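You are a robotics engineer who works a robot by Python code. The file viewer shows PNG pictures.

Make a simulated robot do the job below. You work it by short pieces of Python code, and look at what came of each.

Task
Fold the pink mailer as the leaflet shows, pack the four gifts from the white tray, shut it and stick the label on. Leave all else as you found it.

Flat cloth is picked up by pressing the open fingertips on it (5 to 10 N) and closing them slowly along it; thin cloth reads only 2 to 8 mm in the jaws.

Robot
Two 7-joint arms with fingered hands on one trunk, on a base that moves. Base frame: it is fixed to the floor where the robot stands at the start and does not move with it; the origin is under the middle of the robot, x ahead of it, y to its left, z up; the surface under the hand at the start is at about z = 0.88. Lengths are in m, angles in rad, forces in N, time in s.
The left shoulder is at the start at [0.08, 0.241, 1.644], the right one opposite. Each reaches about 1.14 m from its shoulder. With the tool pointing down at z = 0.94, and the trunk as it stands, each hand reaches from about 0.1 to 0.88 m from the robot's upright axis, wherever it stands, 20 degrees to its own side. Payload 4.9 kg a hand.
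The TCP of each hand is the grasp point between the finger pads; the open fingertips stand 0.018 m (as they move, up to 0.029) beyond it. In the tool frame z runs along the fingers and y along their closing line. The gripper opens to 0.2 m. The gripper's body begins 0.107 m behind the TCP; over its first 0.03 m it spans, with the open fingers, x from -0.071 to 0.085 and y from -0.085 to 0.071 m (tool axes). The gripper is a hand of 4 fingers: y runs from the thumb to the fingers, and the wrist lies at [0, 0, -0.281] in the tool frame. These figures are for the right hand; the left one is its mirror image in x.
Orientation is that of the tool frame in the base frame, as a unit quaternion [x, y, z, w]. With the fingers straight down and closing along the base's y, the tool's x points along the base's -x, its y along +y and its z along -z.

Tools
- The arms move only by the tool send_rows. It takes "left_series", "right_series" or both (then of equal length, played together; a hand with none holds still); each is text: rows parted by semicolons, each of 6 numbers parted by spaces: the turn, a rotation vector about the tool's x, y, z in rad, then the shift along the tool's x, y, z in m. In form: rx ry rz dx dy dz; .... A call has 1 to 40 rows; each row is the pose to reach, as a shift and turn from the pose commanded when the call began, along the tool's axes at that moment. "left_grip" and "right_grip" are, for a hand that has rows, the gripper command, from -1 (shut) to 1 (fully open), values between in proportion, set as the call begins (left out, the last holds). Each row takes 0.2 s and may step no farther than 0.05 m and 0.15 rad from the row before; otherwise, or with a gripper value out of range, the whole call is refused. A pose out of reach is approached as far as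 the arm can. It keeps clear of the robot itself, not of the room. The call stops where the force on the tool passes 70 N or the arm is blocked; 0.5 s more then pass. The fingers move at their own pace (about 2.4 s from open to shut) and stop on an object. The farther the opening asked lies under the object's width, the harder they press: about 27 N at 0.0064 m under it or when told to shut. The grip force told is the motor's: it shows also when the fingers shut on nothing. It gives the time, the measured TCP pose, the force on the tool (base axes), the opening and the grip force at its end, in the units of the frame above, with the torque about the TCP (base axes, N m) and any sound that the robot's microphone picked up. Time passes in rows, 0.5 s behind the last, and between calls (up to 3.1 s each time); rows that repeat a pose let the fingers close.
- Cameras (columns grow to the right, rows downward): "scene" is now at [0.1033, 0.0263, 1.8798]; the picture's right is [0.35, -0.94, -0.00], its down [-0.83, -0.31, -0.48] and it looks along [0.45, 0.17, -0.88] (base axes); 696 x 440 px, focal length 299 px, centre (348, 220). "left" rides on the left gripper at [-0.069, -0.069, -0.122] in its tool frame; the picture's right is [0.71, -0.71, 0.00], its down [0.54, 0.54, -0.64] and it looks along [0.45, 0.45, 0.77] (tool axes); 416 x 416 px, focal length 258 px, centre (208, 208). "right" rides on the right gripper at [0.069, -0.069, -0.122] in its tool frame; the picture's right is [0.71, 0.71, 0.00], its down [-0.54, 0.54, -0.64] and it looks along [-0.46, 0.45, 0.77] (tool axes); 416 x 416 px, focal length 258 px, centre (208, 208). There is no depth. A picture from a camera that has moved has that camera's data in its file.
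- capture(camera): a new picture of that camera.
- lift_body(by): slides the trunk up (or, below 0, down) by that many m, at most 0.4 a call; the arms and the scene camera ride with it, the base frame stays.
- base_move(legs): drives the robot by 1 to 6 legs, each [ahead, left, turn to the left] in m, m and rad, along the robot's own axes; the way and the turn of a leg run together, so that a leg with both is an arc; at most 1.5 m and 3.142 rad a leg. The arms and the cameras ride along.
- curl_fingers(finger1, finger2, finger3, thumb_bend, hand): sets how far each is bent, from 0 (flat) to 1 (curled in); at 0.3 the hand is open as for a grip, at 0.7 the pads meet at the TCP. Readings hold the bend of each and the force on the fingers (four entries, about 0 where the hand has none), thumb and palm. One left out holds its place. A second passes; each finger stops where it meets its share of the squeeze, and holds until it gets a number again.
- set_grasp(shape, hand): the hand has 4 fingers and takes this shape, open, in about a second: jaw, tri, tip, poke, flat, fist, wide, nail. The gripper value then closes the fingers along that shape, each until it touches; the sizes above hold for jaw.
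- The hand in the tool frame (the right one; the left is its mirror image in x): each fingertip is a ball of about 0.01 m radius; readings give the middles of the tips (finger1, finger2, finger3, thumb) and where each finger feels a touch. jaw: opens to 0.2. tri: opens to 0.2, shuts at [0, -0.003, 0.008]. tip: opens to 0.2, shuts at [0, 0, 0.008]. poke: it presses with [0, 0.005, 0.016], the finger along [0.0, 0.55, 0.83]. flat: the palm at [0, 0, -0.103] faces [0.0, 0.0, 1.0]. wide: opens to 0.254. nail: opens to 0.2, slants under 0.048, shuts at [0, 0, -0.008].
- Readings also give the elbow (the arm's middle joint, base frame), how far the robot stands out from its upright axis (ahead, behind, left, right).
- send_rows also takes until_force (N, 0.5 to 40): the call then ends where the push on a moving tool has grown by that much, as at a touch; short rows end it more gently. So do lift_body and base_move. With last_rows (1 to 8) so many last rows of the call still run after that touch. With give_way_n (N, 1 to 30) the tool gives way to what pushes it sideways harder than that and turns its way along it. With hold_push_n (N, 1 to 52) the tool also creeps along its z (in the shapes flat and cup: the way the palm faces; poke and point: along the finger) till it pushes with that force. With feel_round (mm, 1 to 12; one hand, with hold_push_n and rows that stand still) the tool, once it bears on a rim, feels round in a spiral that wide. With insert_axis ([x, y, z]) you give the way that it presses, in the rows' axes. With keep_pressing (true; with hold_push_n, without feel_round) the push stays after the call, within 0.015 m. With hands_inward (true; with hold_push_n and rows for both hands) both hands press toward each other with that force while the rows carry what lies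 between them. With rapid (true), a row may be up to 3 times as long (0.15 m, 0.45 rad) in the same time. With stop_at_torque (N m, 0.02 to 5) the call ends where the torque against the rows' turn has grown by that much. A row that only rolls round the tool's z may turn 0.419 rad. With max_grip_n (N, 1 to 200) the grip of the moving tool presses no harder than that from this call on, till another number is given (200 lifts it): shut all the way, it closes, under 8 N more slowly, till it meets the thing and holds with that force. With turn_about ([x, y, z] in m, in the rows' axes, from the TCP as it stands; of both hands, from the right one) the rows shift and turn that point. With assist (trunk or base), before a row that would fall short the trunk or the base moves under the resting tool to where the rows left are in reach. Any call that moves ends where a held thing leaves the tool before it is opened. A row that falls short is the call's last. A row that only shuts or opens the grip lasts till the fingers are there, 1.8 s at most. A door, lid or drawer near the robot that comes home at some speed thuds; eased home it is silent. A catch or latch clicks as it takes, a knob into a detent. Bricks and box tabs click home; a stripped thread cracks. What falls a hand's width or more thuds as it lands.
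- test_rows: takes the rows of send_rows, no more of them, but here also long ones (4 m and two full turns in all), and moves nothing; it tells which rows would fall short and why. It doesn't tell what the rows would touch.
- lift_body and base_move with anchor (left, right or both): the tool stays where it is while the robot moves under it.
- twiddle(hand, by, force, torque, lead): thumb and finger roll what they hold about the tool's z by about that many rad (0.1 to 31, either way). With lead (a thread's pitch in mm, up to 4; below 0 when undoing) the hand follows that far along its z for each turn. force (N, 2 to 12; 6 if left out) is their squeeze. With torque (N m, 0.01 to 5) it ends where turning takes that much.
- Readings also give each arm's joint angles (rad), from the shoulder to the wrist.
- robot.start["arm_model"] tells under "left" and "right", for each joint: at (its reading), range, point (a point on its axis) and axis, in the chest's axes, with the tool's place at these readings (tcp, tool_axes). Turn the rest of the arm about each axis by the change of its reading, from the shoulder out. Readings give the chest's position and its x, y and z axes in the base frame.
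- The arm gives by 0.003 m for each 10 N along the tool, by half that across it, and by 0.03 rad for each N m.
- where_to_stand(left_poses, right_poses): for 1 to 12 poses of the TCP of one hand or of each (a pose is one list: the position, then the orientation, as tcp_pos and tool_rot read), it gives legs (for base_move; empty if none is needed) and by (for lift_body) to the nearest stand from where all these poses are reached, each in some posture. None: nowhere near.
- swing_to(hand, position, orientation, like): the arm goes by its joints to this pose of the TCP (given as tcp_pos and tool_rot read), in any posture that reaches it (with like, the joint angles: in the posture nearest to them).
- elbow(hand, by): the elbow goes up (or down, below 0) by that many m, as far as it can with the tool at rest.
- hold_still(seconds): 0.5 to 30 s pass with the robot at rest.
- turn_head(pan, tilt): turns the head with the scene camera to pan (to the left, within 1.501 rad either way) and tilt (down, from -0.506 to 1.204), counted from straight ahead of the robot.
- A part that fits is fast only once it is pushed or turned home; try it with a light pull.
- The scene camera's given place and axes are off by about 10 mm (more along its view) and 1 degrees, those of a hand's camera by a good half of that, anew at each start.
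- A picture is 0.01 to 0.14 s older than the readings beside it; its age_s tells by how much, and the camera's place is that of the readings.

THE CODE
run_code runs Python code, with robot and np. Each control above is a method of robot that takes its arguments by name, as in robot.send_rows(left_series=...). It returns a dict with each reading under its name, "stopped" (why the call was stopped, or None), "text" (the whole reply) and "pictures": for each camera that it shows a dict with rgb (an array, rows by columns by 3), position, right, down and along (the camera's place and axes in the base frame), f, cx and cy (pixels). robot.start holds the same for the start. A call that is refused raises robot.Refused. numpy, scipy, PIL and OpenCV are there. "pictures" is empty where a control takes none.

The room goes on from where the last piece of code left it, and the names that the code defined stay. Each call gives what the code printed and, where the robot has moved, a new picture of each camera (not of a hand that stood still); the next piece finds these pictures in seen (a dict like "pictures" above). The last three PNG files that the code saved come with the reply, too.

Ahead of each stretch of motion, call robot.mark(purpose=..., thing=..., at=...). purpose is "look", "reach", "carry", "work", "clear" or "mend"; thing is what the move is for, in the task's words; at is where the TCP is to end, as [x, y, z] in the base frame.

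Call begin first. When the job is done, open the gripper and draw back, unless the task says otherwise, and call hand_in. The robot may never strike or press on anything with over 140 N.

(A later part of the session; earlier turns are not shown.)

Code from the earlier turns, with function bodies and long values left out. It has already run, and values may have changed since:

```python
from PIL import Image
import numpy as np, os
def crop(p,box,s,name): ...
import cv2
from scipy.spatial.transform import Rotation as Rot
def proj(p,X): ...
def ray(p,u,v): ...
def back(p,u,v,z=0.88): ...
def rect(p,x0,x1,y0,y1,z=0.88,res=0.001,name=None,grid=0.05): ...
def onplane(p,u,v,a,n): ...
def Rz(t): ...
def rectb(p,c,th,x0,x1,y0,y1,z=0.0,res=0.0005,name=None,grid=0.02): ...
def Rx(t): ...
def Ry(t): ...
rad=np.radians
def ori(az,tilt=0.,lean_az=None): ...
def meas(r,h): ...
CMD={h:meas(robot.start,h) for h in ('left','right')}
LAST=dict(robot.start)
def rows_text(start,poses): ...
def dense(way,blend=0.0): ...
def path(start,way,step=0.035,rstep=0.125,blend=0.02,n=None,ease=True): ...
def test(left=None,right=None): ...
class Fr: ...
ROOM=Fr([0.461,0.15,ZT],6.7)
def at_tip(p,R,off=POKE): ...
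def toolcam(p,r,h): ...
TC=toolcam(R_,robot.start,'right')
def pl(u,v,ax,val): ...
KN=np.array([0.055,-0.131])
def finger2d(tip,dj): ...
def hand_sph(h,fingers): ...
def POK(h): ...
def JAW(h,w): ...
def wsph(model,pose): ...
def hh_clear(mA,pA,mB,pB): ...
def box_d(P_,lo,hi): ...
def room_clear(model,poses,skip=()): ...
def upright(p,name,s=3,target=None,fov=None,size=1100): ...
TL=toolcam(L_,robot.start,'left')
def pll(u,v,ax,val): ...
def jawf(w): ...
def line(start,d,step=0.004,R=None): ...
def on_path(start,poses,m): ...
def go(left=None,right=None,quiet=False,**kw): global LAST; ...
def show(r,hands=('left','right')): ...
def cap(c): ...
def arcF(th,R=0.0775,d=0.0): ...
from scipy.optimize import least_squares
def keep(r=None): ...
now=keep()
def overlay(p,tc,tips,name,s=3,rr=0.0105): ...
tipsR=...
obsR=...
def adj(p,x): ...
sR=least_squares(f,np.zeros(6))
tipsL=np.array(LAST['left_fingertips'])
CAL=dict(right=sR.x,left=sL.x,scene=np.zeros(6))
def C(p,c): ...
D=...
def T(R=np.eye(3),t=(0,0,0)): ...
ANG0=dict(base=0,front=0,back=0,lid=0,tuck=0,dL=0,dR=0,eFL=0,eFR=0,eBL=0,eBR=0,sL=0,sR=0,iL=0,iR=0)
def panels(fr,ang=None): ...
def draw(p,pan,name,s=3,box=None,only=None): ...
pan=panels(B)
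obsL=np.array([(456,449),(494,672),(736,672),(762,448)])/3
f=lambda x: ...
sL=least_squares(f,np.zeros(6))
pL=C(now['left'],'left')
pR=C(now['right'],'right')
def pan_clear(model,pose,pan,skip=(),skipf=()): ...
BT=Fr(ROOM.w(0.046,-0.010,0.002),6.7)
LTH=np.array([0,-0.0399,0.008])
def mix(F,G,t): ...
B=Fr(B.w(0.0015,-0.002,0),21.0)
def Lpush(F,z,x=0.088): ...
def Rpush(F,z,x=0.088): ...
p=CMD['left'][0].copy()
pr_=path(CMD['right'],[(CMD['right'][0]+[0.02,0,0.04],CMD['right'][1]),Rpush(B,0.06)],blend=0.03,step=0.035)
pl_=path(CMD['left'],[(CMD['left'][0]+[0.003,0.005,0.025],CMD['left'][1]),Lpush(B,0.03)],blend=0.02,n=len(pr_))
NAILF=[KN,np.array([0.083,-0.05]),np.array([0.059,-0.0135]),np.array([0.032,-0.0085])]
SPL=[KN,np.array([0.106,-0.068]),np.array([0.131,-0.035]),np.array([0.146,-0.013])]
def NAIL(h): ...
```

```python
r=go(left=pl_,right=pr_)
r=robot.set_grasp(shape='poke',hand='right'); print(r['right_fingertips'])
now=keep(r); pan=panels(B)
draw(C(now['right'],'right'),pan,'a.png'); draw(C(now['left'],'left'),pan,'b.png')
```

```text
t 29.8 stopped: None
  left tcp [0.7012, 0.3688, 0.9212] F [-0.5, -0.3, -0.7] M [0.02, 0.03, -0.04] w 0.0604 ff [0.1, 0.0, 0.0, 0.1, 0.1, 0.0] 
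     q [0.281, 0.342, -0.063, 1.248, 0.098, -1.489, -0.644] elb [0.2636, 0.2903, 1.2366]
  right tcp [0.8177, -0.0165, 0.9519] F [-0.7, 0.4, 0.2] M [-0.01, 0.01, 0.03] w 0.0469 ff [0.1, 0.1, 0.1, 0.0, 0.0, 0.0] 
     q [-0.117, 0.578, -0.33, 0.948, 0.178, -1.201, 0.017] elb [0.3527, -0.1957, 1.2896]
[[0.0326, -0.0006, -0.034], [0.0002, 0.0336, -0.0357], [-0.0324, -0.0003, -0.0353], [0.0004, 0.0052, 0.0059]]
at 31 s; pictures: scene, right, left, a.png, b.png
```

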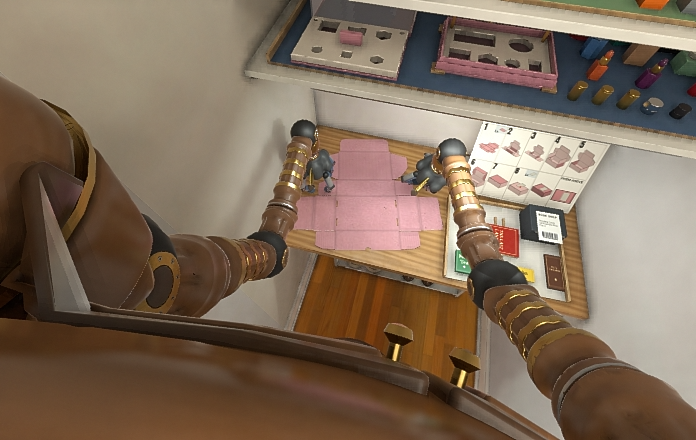

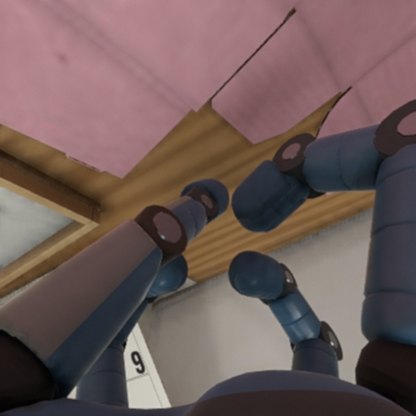

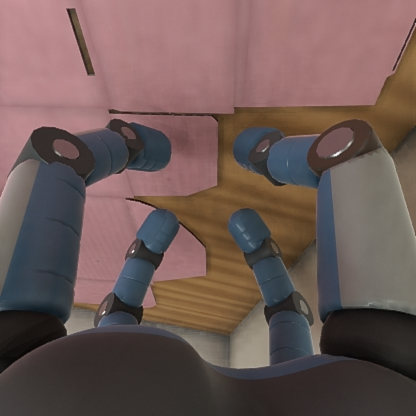

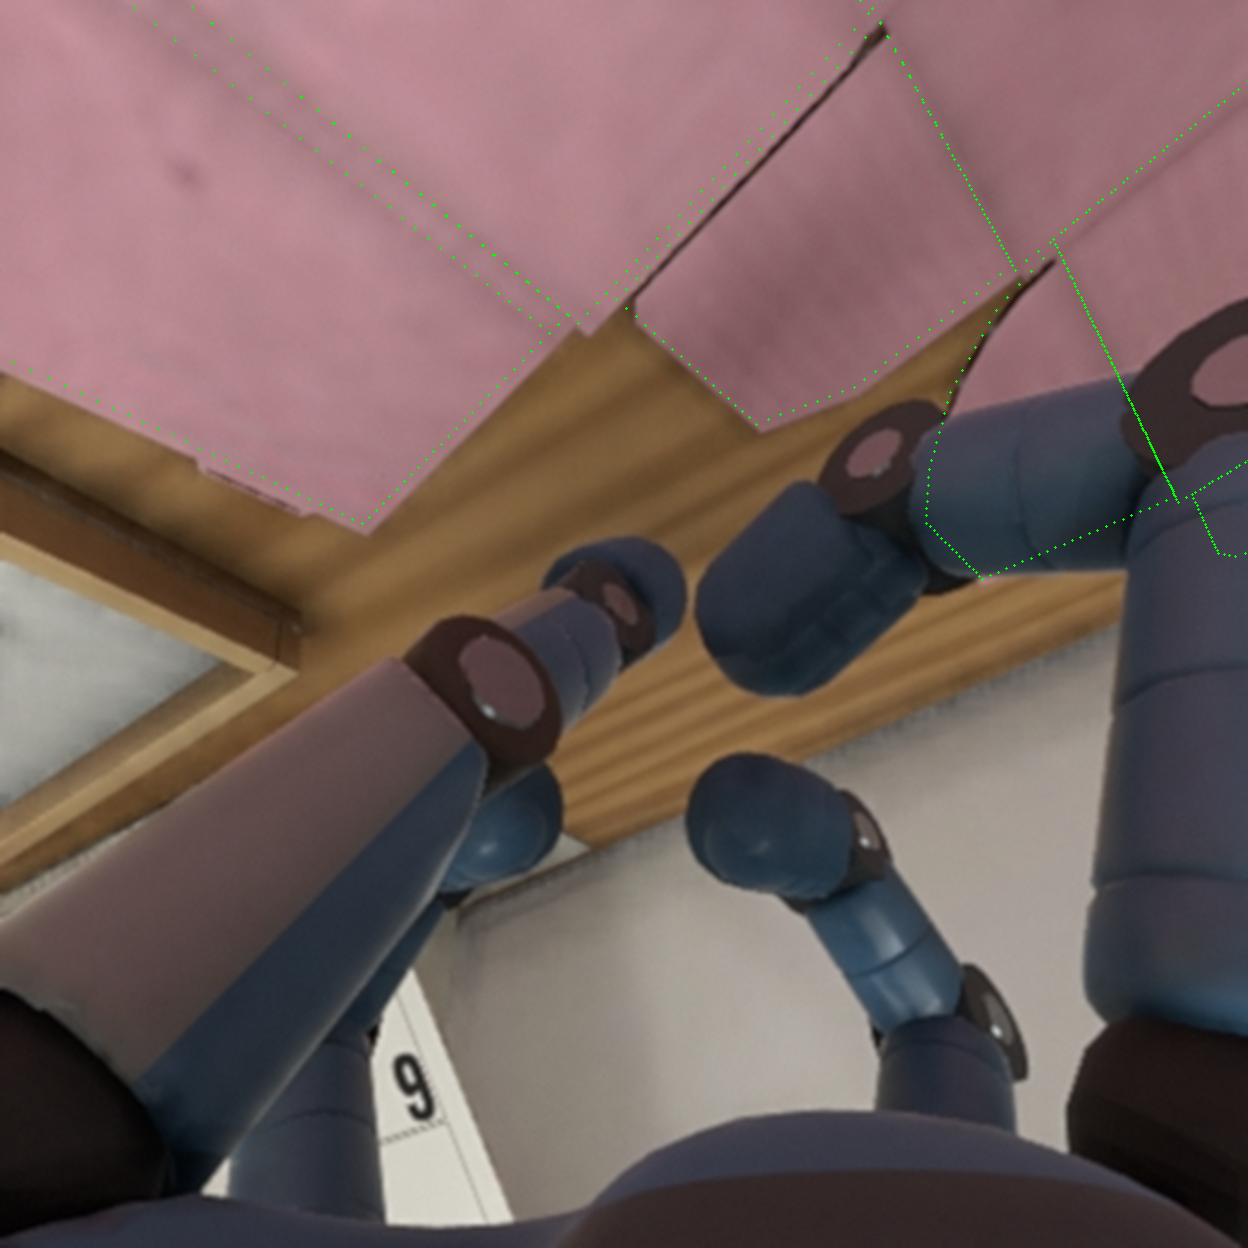

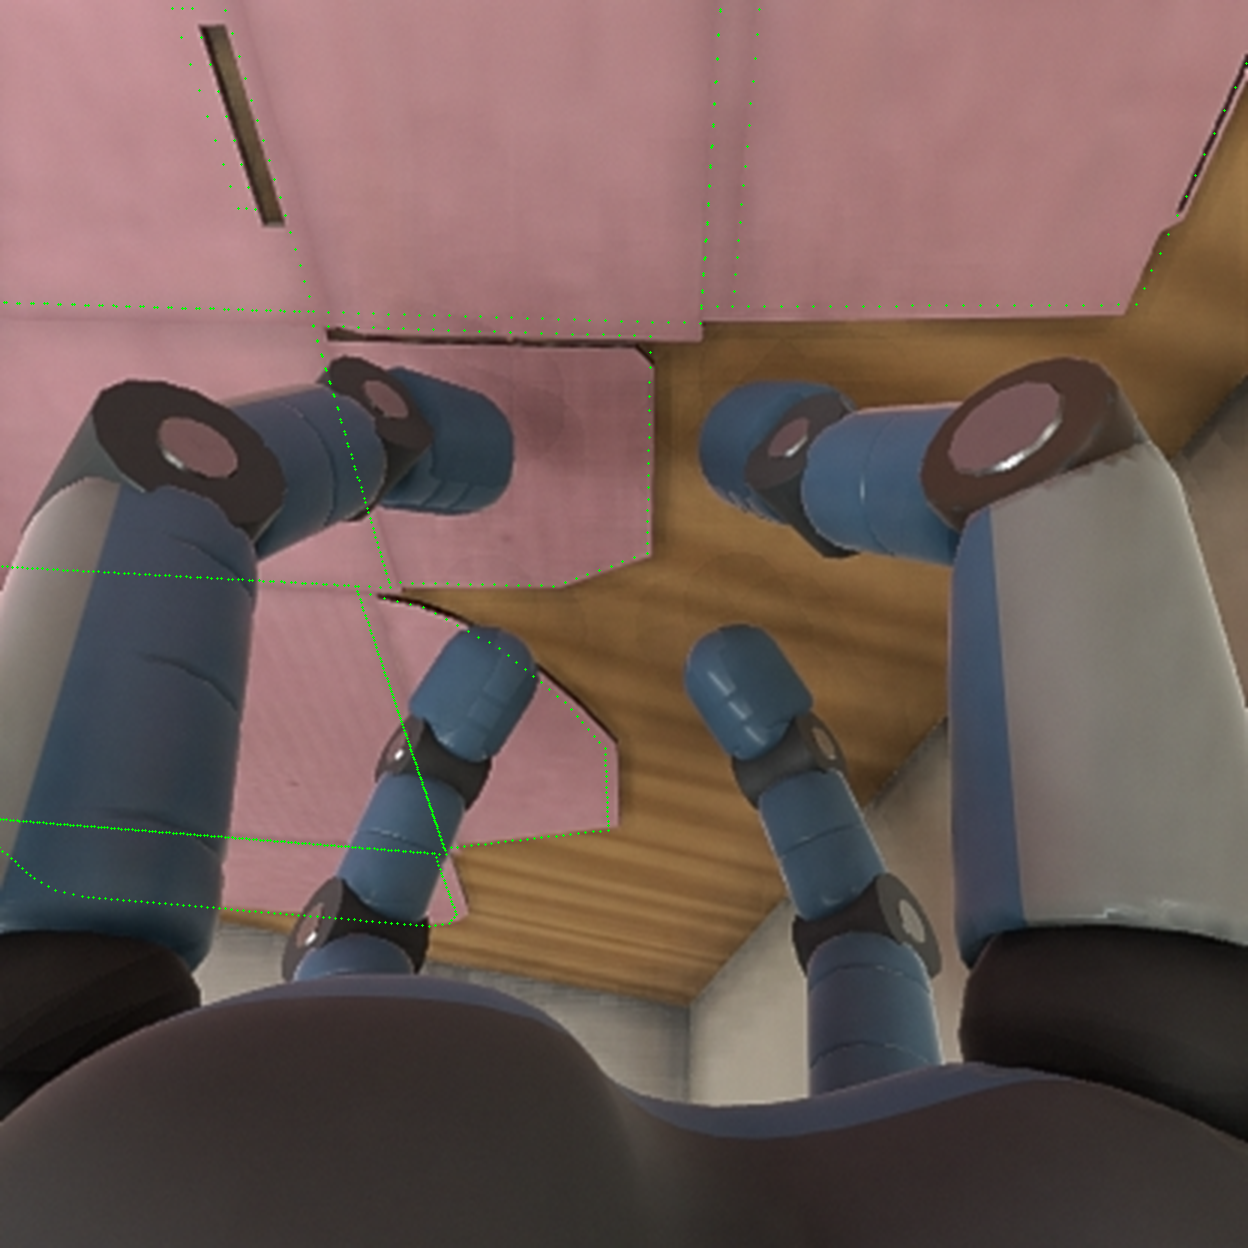

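```python
PT=np.array([0,0.003,0.007])
def Rpush(F,z,x=0.088): return at_tip(F.w(x,-0.215,z),F.o(0,17),PT)
pr_=path(CMD['right'],[Rpush(B,0.014,0.092)],step=0.02,n=4)+[Rpush(B,0.011,0.091),Rpush(B,0.009,0.09)]
pl_=path(CMD['left'],[Lpush(B,0.014,0.091)],step=0.02,n=4)+[Lpush(B,0.011,0.091),Lpush(B,0.009,0.09)]
r=go(left=pl_,right=pr_)
def tips(r,h,F=None):
    p,R=meas(r,h); t=np.array(r[h+'_fingertips'])@R.T+p
    return t if F is None else (t-F.c)@F.R
print(r['right_fingertips'],tips(r,'right',B)[3].round(4),tips(r,'left',B).round(4))
```

```text
t 33.0 stopped: None
  left tcp [0.7031, 0.3694, 0.9038] F [-0.3, 1.3, 6.8] M [0.13, 0.3, -0.01] w 0.0609 ff [0.1, 0.0, 0.0, 0.1, 7.0, 0.1] 
     q [0.279, 0.356, -0.063, 1.183, 0.094, -1.44, -0.648] elb [0.2658, 0.2894, 1.2399]
  right tcp [0.8165, -0.0159, 0.8984] F [-0.2, -0.4, 2.0] M [0.0, -0.03, 0.01] w 0.0 ff [0.0, 0.0, 0.1, 0.0, 2.1, 0.0] 
     q [-0.152, 0.623, -0.323, 0.737, 0.194, -1.037, 0.007] elb [0.3662, -0.1858, 1.3034]
   + left_touch : [None, None, None, [0.001, -0.0412, 0.0197]]
   + right_touch : [None, None, None, [-0.002, 0.0002, 0.0201]]
[[0.0337, 0.0002, -0.0377], [-0.0005, 0.0338, -0.0392], [-0.0349, -0.0001, -0.0372], [-0.0003, 0.0015, 0.0086]] [ 0.0889 -0.214   0.0086] [[0.0892 0.1571 0.0143]
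 [0.1453 0.1567 0.0188]
 [0.1453 0.2131 0.0135]
 [0.0896 0.2139 0.0098]]
at 33 s; pictures: scene, right, left
```

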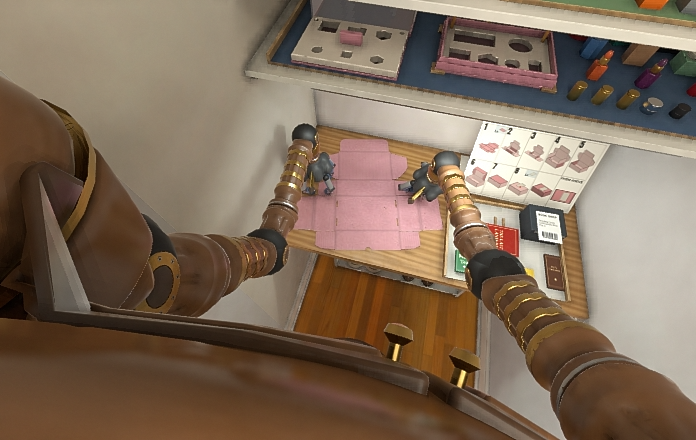

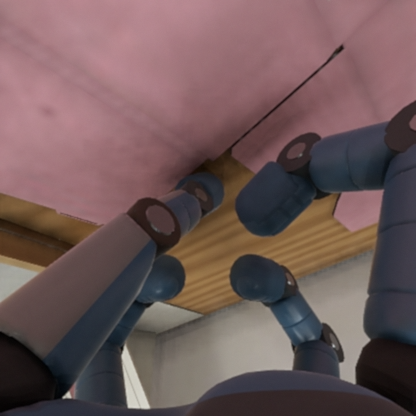

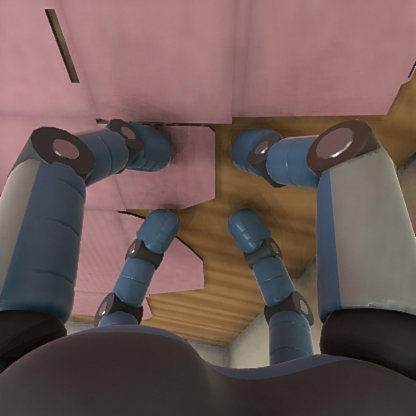

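```python
PT=np.array([0,0.0015,0.0086])
zL,zR=0.0103,0.0078
robot.mark(purpose='work',thing='pink mailer blank',at=list(Rpush(BT,zR,0.0785)[0]))
ts=[0.03,0.09,0.17,0.25,0.33,0.41,0.47,0.5]
pl_=[Lpush(B,zL,0.083)]+[Lpush(mix(B,BT,t),zL,0.0795) for t in ts]; pr_=[Rpush(B,zR,0.083)]+[Rpush(mix(B,BT,t),zR,0.0795) for t in ts]
r=go(left=pl_,right=pr_)
now=keep(r); pan=panels(mix(B,BT,0.5))
draw(C(now['right'],'right'),pan,'a.png',2); draw(C(now['left'],'left'),pan,'b.png',2); draw(C(now['scene'],'scene'),pan,'c.png',5,(260,120,470,290))
```

```text
t 35.3 stopped: None
  left tcp [0.6453, 0.3561, 0.9054] F [3.0, 0.9, 7.0] M [0.08, 0.17, -0.04] w 0.0599 ff [0.1, 0.1, 0.1, 0.1, 6.6, 0.1] 
     q [0.302, 0.208, -0.075, 1.391, 0.098, -1.504, -0.777] elb [0.206, 0.2769, 1.2143]
  right tcp [0.7088, -0.0415, 0.8999] F [1.2, -0.2, 4.6] M [0.03, -0.03, -0.02] w 0.0 ff [0.0, 0.0, 0.0, 0.0, 4.9, 0.0] 
     q [-0.082, 0.284, -0.321, 1.262, 0.045, -1.23, 0.15] elb [0.2425, -0.2135, 1.2249]
   + left_touch : [None, None, None, [-0.0014, -0.0424, 0.0193]]
   + right_touch : [None, None, None, [0.0063, -0.0002, 0.0174]]
at 35 s; pictures: scene, right, left, a.png, b.png, c.png
```

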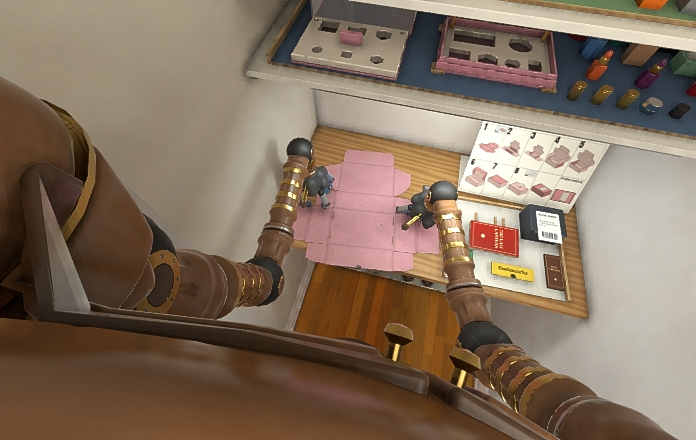

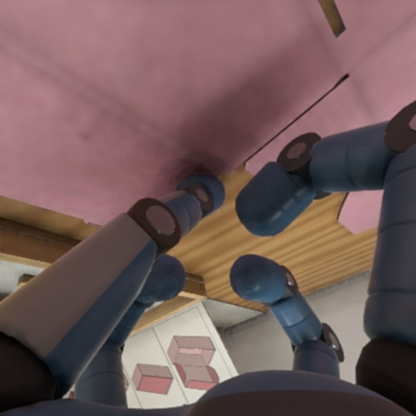

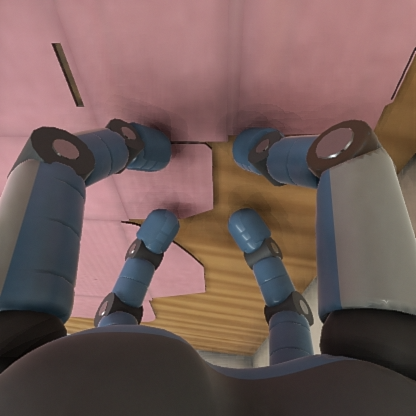

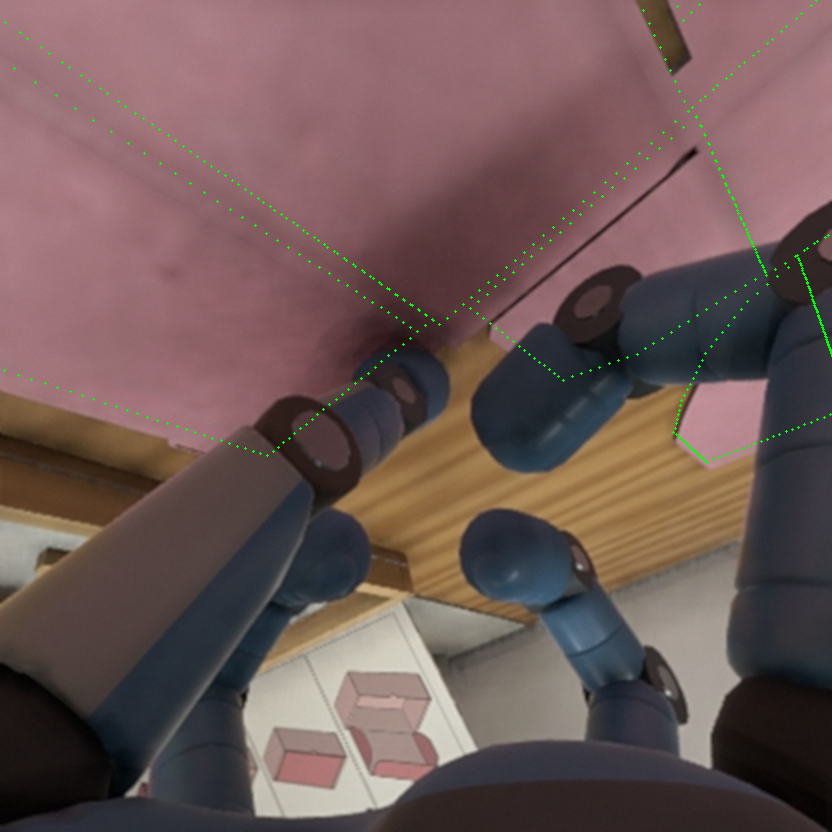

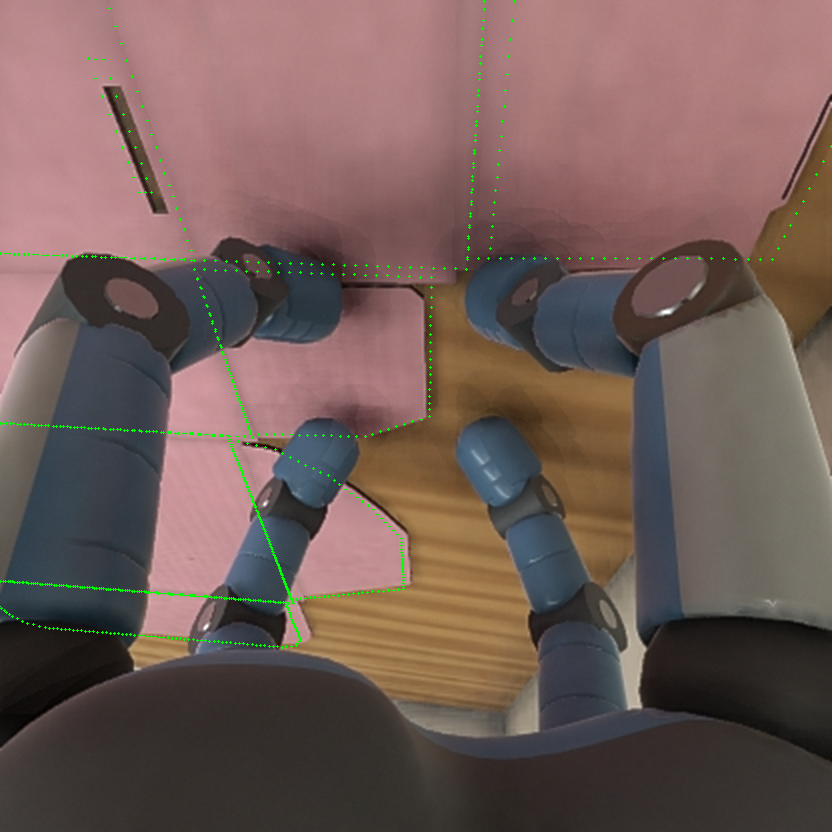

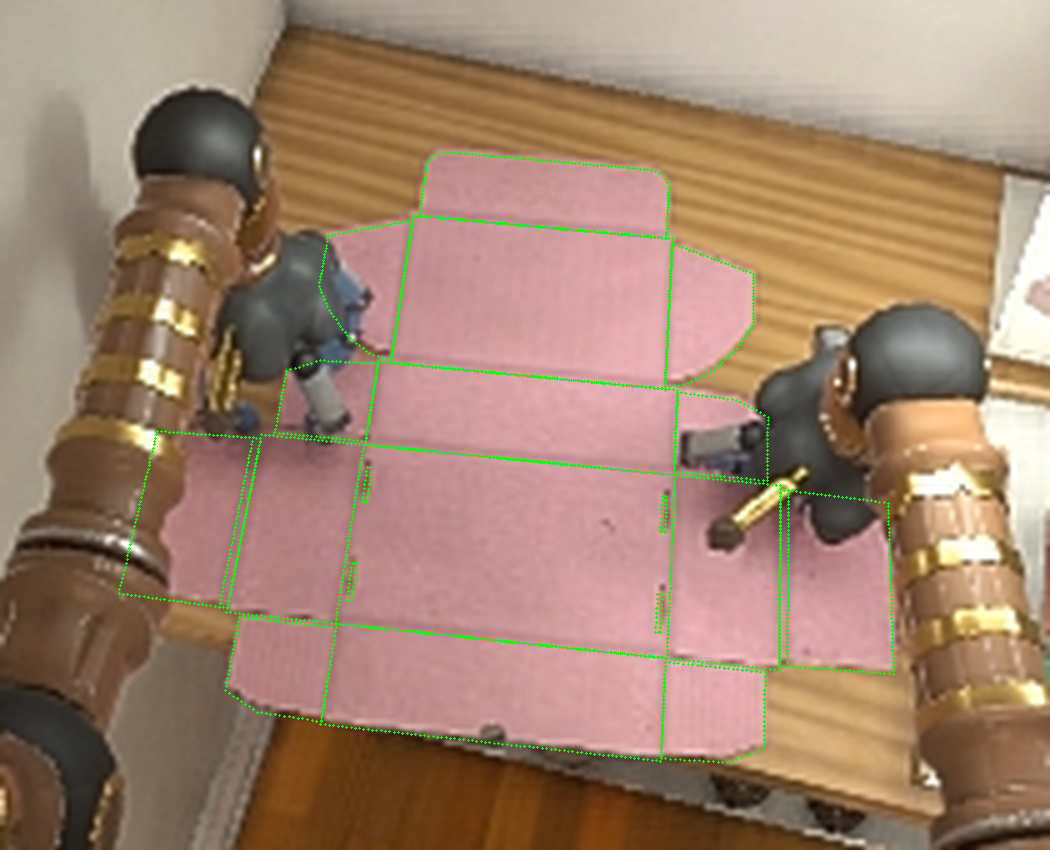

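```python
Bm=mix(B,BT,0.5)
print(tips(r,'right',Bm)[3].round(4),tips(r,'left',Bm).round(4),r['right_fingertips'][3])
pL=C(now['left'],'left'); pR=C(now['right'],'right')
for nm,p,uvs in (('L',pL,[(112,87),(160,213),(455,283),(412,284),(245,442),(411,582)]),('R',pR,[(681,66),(697,149),(490,324),(445,345),(168,439)])):
    print(nm,[list((Bm.b(back(p,u/2,v/2,0.8822))[:2]*1000).round(1)) for u,v in uvs])
crop(now['right'],(130,110,290,250),7,'a.png'); crop(now['left'],(180,80,340,220),7,'b.png')
```

```text
[ 0.0793 -0.2148  0.012 ] [[0.0808 0.1566 0.0158]
 [0.1369 0.1562 0.0205]
 [0.137  0.2126 0.0153]
 [0.0817 0.2137 0.0113]] [0.0002, 0.0021, 0.0068]
L [[np.float64(31.5), np.float64(114.3)], [np.float64(61.5), np.float64(114.8)], [np.float64(79.9), np.float64(196.9)], [np.float64(80.7), np.float64(184.3)], [np.float64(155.4), np.float64(115.5)], [np.float64(263.3), np.float64(181.2)]]
R [[np.float64(64.1), np.float64(-117.9)], [np.float64(86.6), np.float64(-121.7)], [np.float64(88.5), np.float64(-190.1)], [np.float64(83.2), np.float64(-204.5)], [np.float64(36.1), np.float64(-288.0)]]
at 35 s; pictures: a.png, b.png
```

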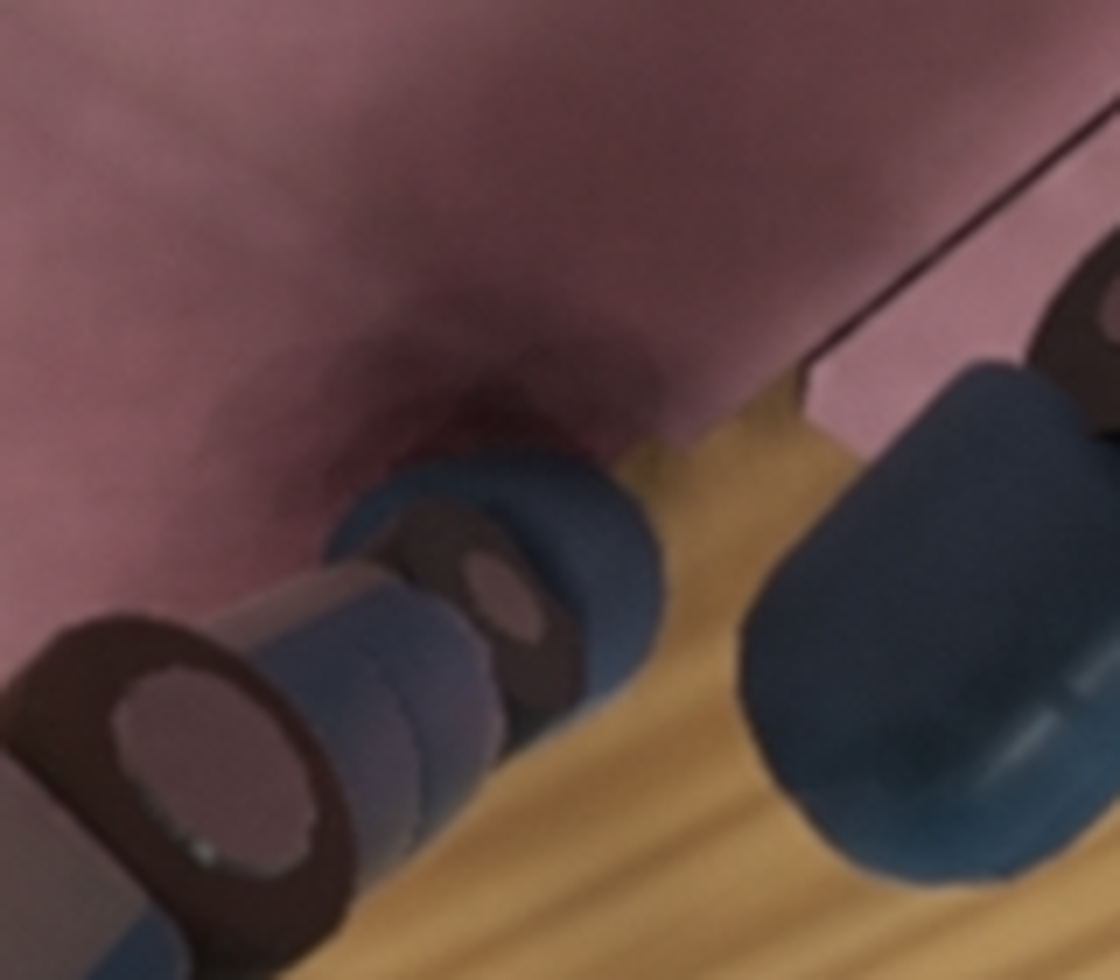

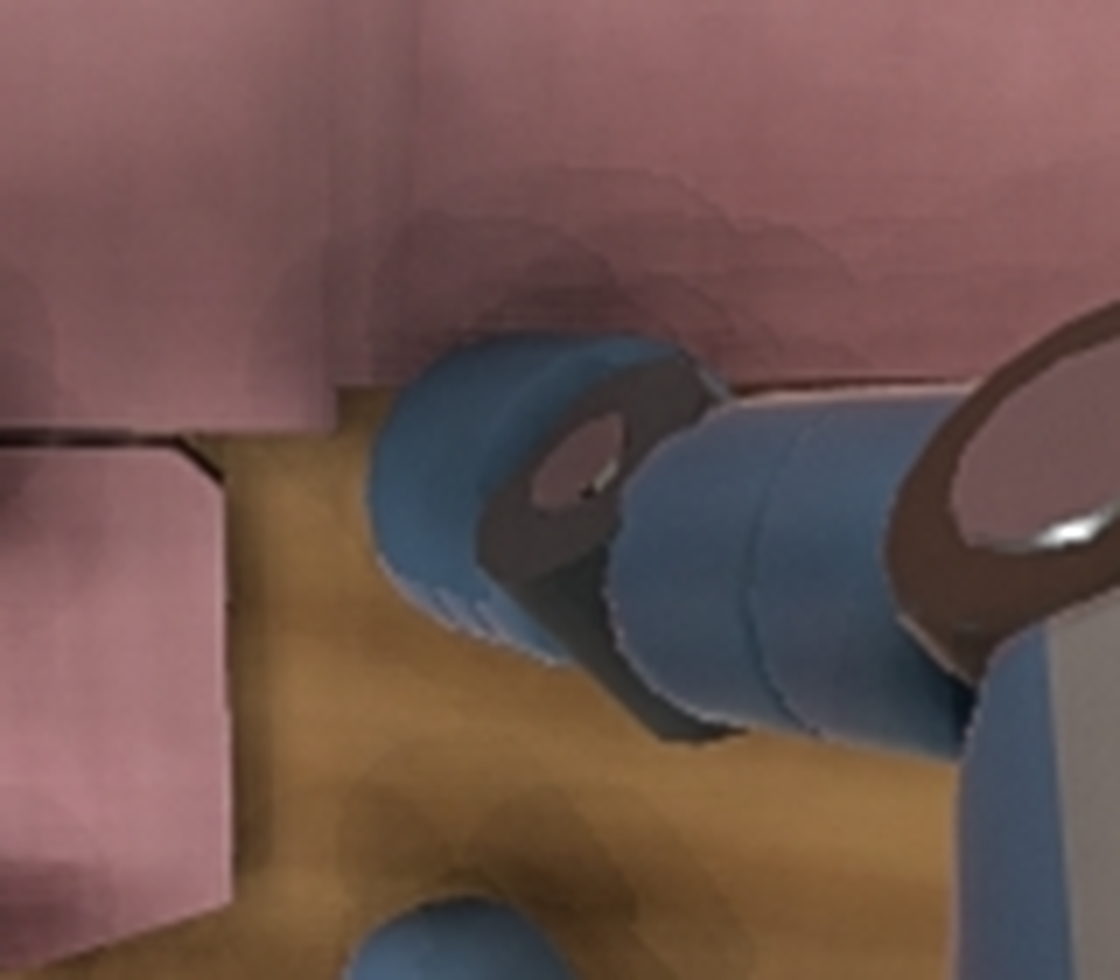

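```python
def Rpush(F,z,x=0.088,tl=0): return at_tip(F.w(x,-0.215,z),F.o(0,tl),PT)
ts=[0.53,0.59,0.66,0.73,0.80,0.87,0.93,0.98,1.0]
pl_=[CMD['left']]*3+[Lpush(mix(B,BT,t),zL,0.0795-0.004*(t-0.5)*2) for t in ts]
pr_=[Rpush(Bm,0.0095,0.086,10),Rpush(Bm,0.0092,0.091,3),Rpush(Bm,0.009,0.088,-3)]+[Rpush(mix(B,BT,t),0.009,0.085-0.008*(t-0.5)*2,-3) for t in ts]
test(left=pl_,right=pr_)
r=go(left=pl_,right=pr_)
print(tips(r,'right',BT)[3].round(4),tips(r,'left',BT).round(4))
now=keep(r); pan=panels(BT)
draw(C(now['right'],'right'),pan,'a.png',2); draw(C(now['left'],'left'),pan,'b.png',2); draw(C(now['scene'],'scene'),pan,'c.png',5,(260,140,470,310))
```

```text
every row is in reach
left fingertips at the last pose, as now bent (base frame): [[0.563, 0.31, 0.894], [0.619, 0.316, 0.899], [0.612, 0.372, 0.894], [0.557, 0.366, 0.889]]
right fingertips at the last pose, as now bent (base frame): [[0.605, -0.026, 0.938], [0.643, -0.055, 0.937], [0.613, -0.093, 0.938], [0.609, -0.059, 0.893]]
t 38.2 stopped: None
  left tcp [0.5888, 0.3426, 0.9046] F [3.3, 0.0, 5.9] M [0.11, 0.15, -0.03] w 0.061 ff [0.0, 0.0, 0.0, 0.0, 5.2, 0.1] 
     q [0.318, 0.082, -0.079, 1.546, 0.096, -1.546, -0.909] elb [0.1535, 0.2623, 1.2027]
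  right tcp [0.6076, -0.0599, 0.8999] F [1.0, 0.5, 0.5] M [0.02, 0.0, -0.02] w 0.0 ff [0.0, 0.0, 0.0, 0.0, 1.2, 0.1] 
     q [-0.106, 0.271, -0.293, 1.311, 0.091, -1.618, 0.272] elb [0.2349, -0.2116, 1.2245]
   + left_touch : [None, None, None, [-0.0033, -0.0427, 0.019]]
   + right_touch : [None, None, None, [0.0057, -0.0006, 0.0177]]
[ 0.0764 -0.2148  0.0105] [[0.0755 0.1568 0.0148]
 [0.1316 0.1565 0.0197]
 [0.1316 0.2129 0.0147]
 [0.0763 0.2139 0.0105]]
at 38 s; pictures: scene, right, left, a.png, b.png, c.png
```

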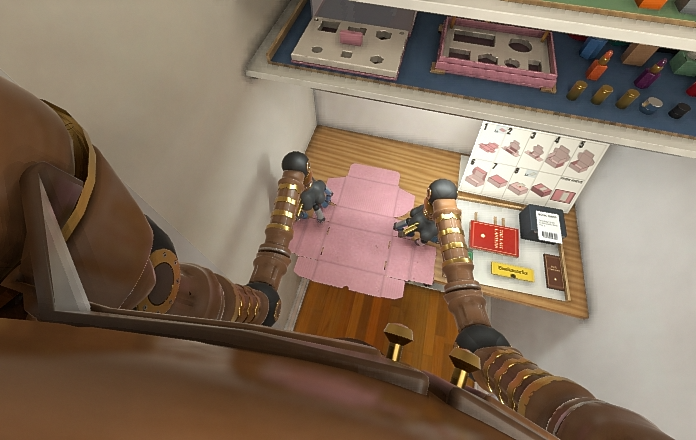

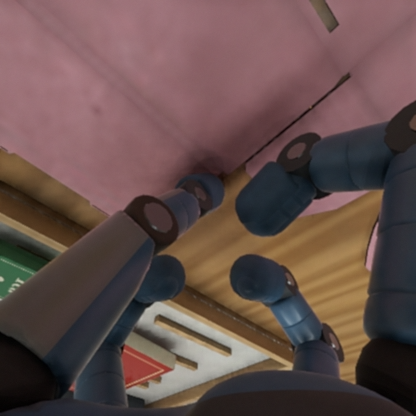

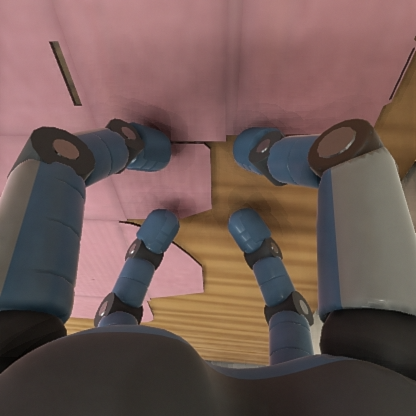

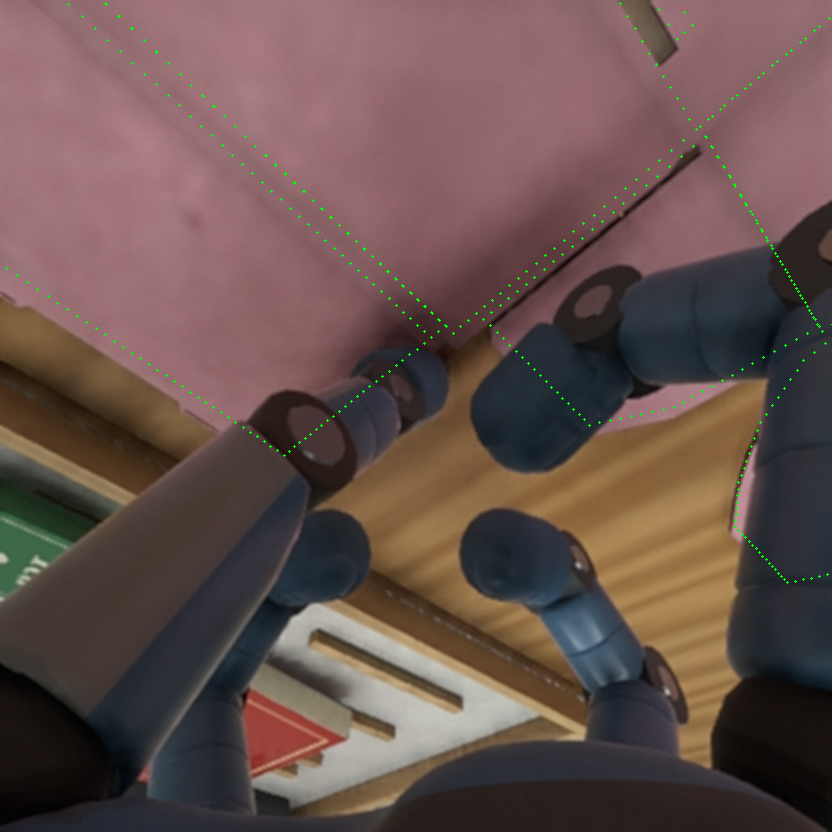

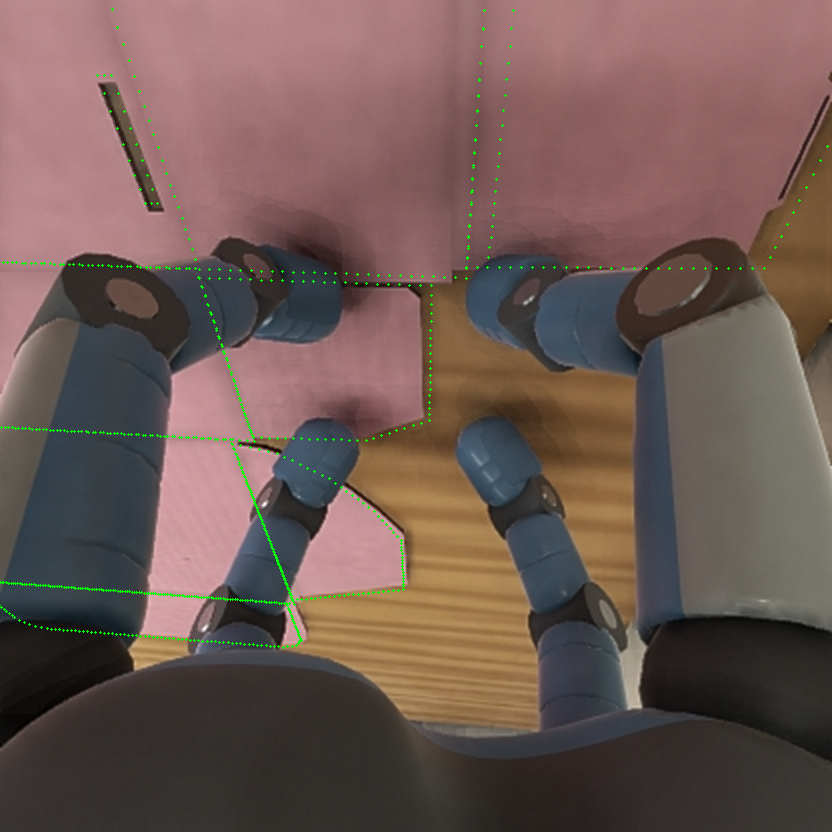

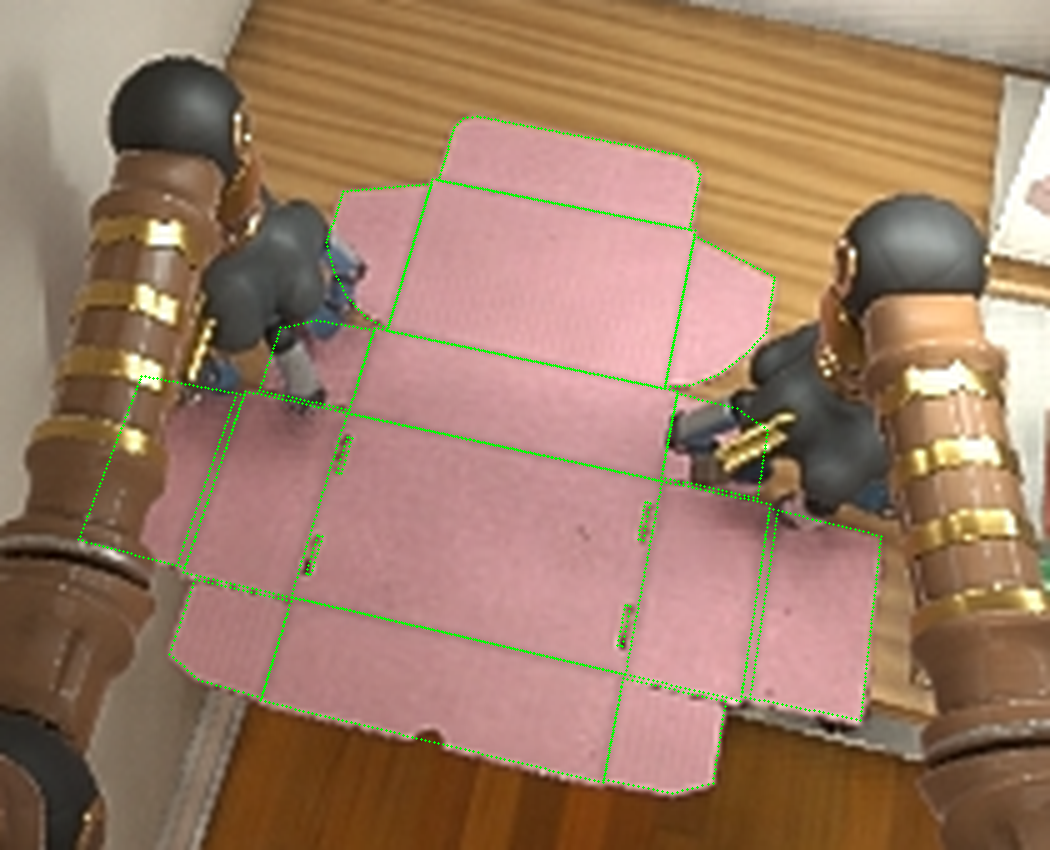

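```python
B=Fr(BT.w(0.002,-0.002,0),6.8); B.c[2]=0.8813
def fore(pose,elb,rr=0.05):
    w=pose[0]+pose[1]@np.array([0,0,-0.281]); return np.array([[*(w+(np.array(elb)-w)*t),rr] for t in np.linspace(0,1,16)])
def sph_clear(a,b):
    d=np.linalg.norm(a[:,None,:3]-b[None,:,:3],axis=2)-a[:,3,None]-b[None,:,3]; return round(float(d.min()),3)
def Rtilt(th,y=-0.08,rr=0.208,tl=None):
    t=rad(th); u=np.array([-np.cos(t),0,np.sin(t)]); n=np.array([-np.sin(t),0,-np.cos(t)])
    return at_tip(B.w(np.array([D['a'],y,0])+rr*u+0.0115*n),B.o(12,np.interp(th,[0,90],[42,62]) if tl is None else tl),PT)
LB=(B.w(0.143,0.06,0.0215),B.o(-135))
for th in (0,30,60,75,85):
    pn=panels(B,dict(base=th,back=th,front=0)); 
    print(th,pan_clear(POK('right'),Rtilt(th),pn,skipf=('thd',)),pan_clear(JAW('left',0.06),LB,pn,skip=('back','lid')),hh_clear(JAW('left',0.06),LB,POK('right'),Rtilt(th)),sph_clear(fore(LB,[0.22,0.25,1.22]),wsph(POK('right'),Rtilt(th))))
R0=Rtilt(-3)
wr=[(CMD['right'][0]+B.R@[-0.005,0.003,0.045],CMD['right'][1]),at_tip(B.w(-0.15,-0.10,0.06),B.o(10,30),PT),at_tip(B.w(-0.185,-0.085,0.02),B.o(12,42),PT),at_tip(B.w(-0.175,-0.082,-0.028),B.o(12,42),PT),R0]
pr_=path(CMD['right'],wr,blend=0.02)
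pl_=path(CMD['left'],[(CMD['left'][0]+B.R@[0.004,-0.01,0.028],CMD['left'][1]),(LB[0]+[0,0,0.028],B.o(-128)),(LB[0]+[0,0,0.002],LB[1])],blend=0.015,n=len(pr_))
pn=panels(B)
print(len(pr_),[pan_clear(POK('right'),p,pn)[0] for p in pr_],room_clear(POK('right'),pr_),room_clear(JAW('left',0.06),pl_))
test(left=pl_,right=pr_+[Rtilt(t) for t in range(5,86,10)])
```

```text
0 (-0.0036, 'front', 'thm') (0.0132, 'dL', 'thd') (np.float64(0.191), 'f2p', 'f2p') 0.198
30 (-0.0065, 'eFR', 'f3m') (0.0132, 'dL', 'thd') (np.float64(0.195), 'kn', 'f2m') 0.152
60 (0.0053, 'eFR', 'f3m') (0.0132, 'dL', 'thd') (np.float64(0.148), 'kn', 'thd') 0.094
75 (0.0116, 'eFR', 'f3m') (0.0132, 'dL', 'thd') (np.float64(0.116), 'kn', 'thd') 0.071
85 (0.0154, 'eFR', 'f3m') (0.0073, 'base', 'f1p') (np.float64(0.098), 'kn', 'thd') 0.06
14 [0.0152, 0.0424, 0.0445, 0.0449, 0.0455, 0.0461, 0.0467, 0.0474, 0.0469, 0.0326, 0.023, 0.0187, -0.0027, -0.0102] {'table': (0.017, 'thd', 0), 'trayrim': (0.039, 'f3m', 0)} {'table': (0.006, 'f1d', 13)}
every row is in reach
left fingertips at the last pose, as now bent (base frame): [[0.612, 0.245, 0.894], [0.618, 0.189, 0.894], [0.675, 0.196, 0.894], [0.669, 0.252, 0.894]]
right fingertips at the last pose, as now bent (base frame): [[0.513, 0.088, 1.11], [0.539, 0.061, 1.14], [0.535, 0.023, 1.109], [0.562, 0.069, 1.089]]
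at 38 s; pictures: scene
```

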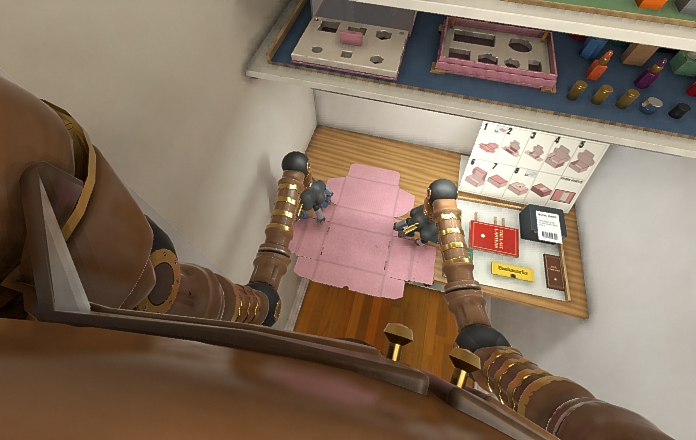

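```python
def Rtilt(th,y=-0.08,rr=0.213,tl=None,az=0):
    t=rad(th); u=np.array([-np.cos(t),0,np.sin(t)]); n=np.array([-np.sin(t),0,-np.cos(t)])
    return at_tip(B.w(np.array([D['a'],y,0])+rr*u+0.0115*n),B.o(az,np.interp(th,[0,25,90],[48,48,62]) if tl is None else tl),PT)
for th in (0,10,20,30,45,60,75,85):
    print(th,[pan_clear(POK('right'),Rtilt(th),panels(B,dict(base=th-f*0.3,back=th-f*0.3,front=f)),skipf=('thd',)) for f in (0,10)])
R0=Rtilt(-3.5)
wr=[(CMD['right'][0]+B.R@[-0.005,0.003,0.045],CMD['right'][1]),at_tip(B.w(-0.15,-0.10,0.06),B.o(0,32),PT),at_tip(B.w(-0.185,-0.085,0.02),B.o(0,46),PT),at_tip(B.w(-0.175,-0.082,-0.028),B.o(0,48),PT),R0]
pr_=path(CMD['right'],wr,blend=0.02,step=0.03)
pl_=path(CMD['left'],[(CMD['left'][0]+B.R@[0.004,-0.01,0.028],CMD['left'][1]),(LB[0]+[0,0,0.028],B.o(-128)),(LB[0]+[0,0,0.002],LB[1])],blend=0.015,n=len(pr_))
print(len(pr_),[pan_clear(POK('right'),p,panels(B))[0] for p in pr_])
test(left=pl_,right=pr_+[Rtilt(t) for t in range(5,86,10)])
```

```text
0 [(0.0028, 'front', 'thm'), (0.0029, 'front', 'f1m')]
10 [(0.0036, 'front', 'f1m'), (0.0039, 'front', 'f1m')]
20 [(0.0051, 'front', 'f1m'), (0.006, 'front', 'f1m')]
30 [(0.0078, 'front', 'f1m'), (0.009, 'front', 'f1m')]
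45 [(0.0134, 'front', 'f1m'), (0.0149, 'front', 'f1m')]
60 [(0.0193, 'front', 'f1m'), (0.021, 'front', 'f1m')]
75 [(0.0251, 'front', 'f1m'), (0.0258, 'front', 'thm')]
85 [(0.0261, 'front', 'thm'), (0.0254, 'front', 'thm')]
16 [0.0129, 0.039, 0.0443, 0.0447, 0.0451, 0.0455, 0.046, 0.0466, 0.0472, 0.0478, 0.0412, 0.0283, 0.0208, 0.019, 0.0124, -0.0016]
every row is in reach
left fingertips at the last pose, as now bent (base frame): [[0.612, 0.245, 0.894], [0.618, 0.189, 0.894], [0.675, 0.196, 0.894], [0.669, 0.252, 0.894]]
right fingertips at the last pose, as now bent (base frame): [[0.518, 0.098, 1.115], [0.537, 0.066, 1.145], [0.526, 0.03, 1.114], [0.561, 0.069, 1.093]]
at 38 s; pictures: scene
```

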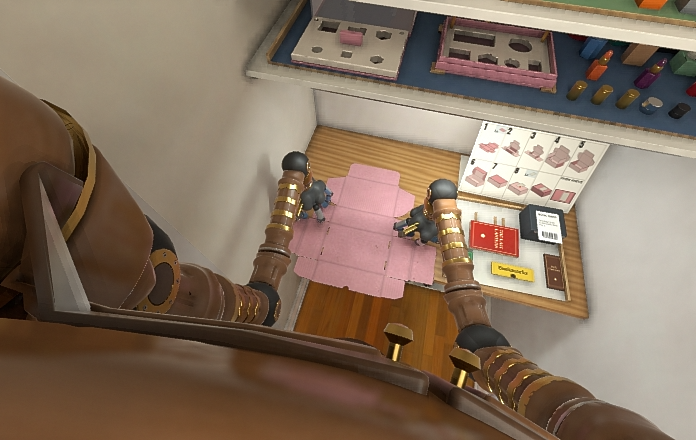

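```python
wr[-1]=Rtilt(-2,rr=0.216)
pr_=path(CMD['right'],wr,blend=0.02,step=0.03)
pl_=path(CMD['left'],[(CMD['left'][0]+B.R@[0.004,-0.01,0.028],CMD['left'][1]),(LB[0]+[0,0,0.028],B.o(-128)),(LB[0]+[0,0,0.002],LB[1])],blend=0.015,n=len(pr_))
robot.mark(purpose='reach',thing='back wall and front edge of the pink mailer',at=list(pr_[-1][0]))
r=go(left=pl_,right=pr_)
robot.mark(purpose='work',thing='back wall of the pink mailer',at=list(LB[0]))
r=go(left=[LB]*4,hold_push_n=14,keep_pressing=True)
now=keep(r); pan=panels(B)
draw(C(now['right'],'right'),pan,'a.png',2); draw(C(now['left'],'left'),pan,'b.png',2)
print(tips(r,'right',B)[3].round(4))
```

```text
t 41.7 stopped: None
  left tcp [0.6447, 0.2191, 0.9024] F [0.4, 0.6, 1.9] M [-0.02, 0.02, -0.02] w 0.0608 ff [0.3, 0.5, 0.1, 0.0, 0.0, 0.0] 
     q [0.223, 0.255, -0.342, 1.34, 0.082, -1.578, -2.126] elb [0.2305, 0.2612, 1.2201]
  right tcp [0.371, 0.046, 0.8667] F [-0.3, 0.6, -0.5] M [-0.03, 0.03, -0.01] w 0.0 ff [0.0, 0.1, 0.0, 0.0, 0.0, 0.1] 
     q [-0.344, -0.44, -0.497, 1.637, -1.044, -0.757, 1.227] elb [-0.0743, -0.2751, 1.2241]
   + left_touch : [[-0.0379, 0.0028, 0.0189], [0.0032, 0.0382, 0.02], None, None]
t 42.8 stopped: None
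  left tcp [0.645, 0.2193, 0.9024] F [-2.5, -1.0, 15.3] M [0.03, 0.0, 0.01] w 0.0593 ff [2.3, 5.6, 1.5, 0.0, 6.0, 0.1] 
     q [0.222, 0.262, -0.34, 1.33, 0.084, -1.576, -2.126] elb [0.2349, 0.2627, 1.2225]
   + left_mean force : [-1.74, 0.28, 15.11]
   + left_still pressing with : 14
   + left_touch : [[-0.0387, -0.0004, 0.0186], [0.0018, 0.0377, 0.0189], [0.0368, 0.001, 0.0189], [0.0001, -0.0406, 0.0186]]
   + right_mean force : [-0.32, 0.08, 0.24]
[-0.1437 -0.0815 -0.0203]
at 43 s; pictures: scene, right, left, a.png, b.png
```

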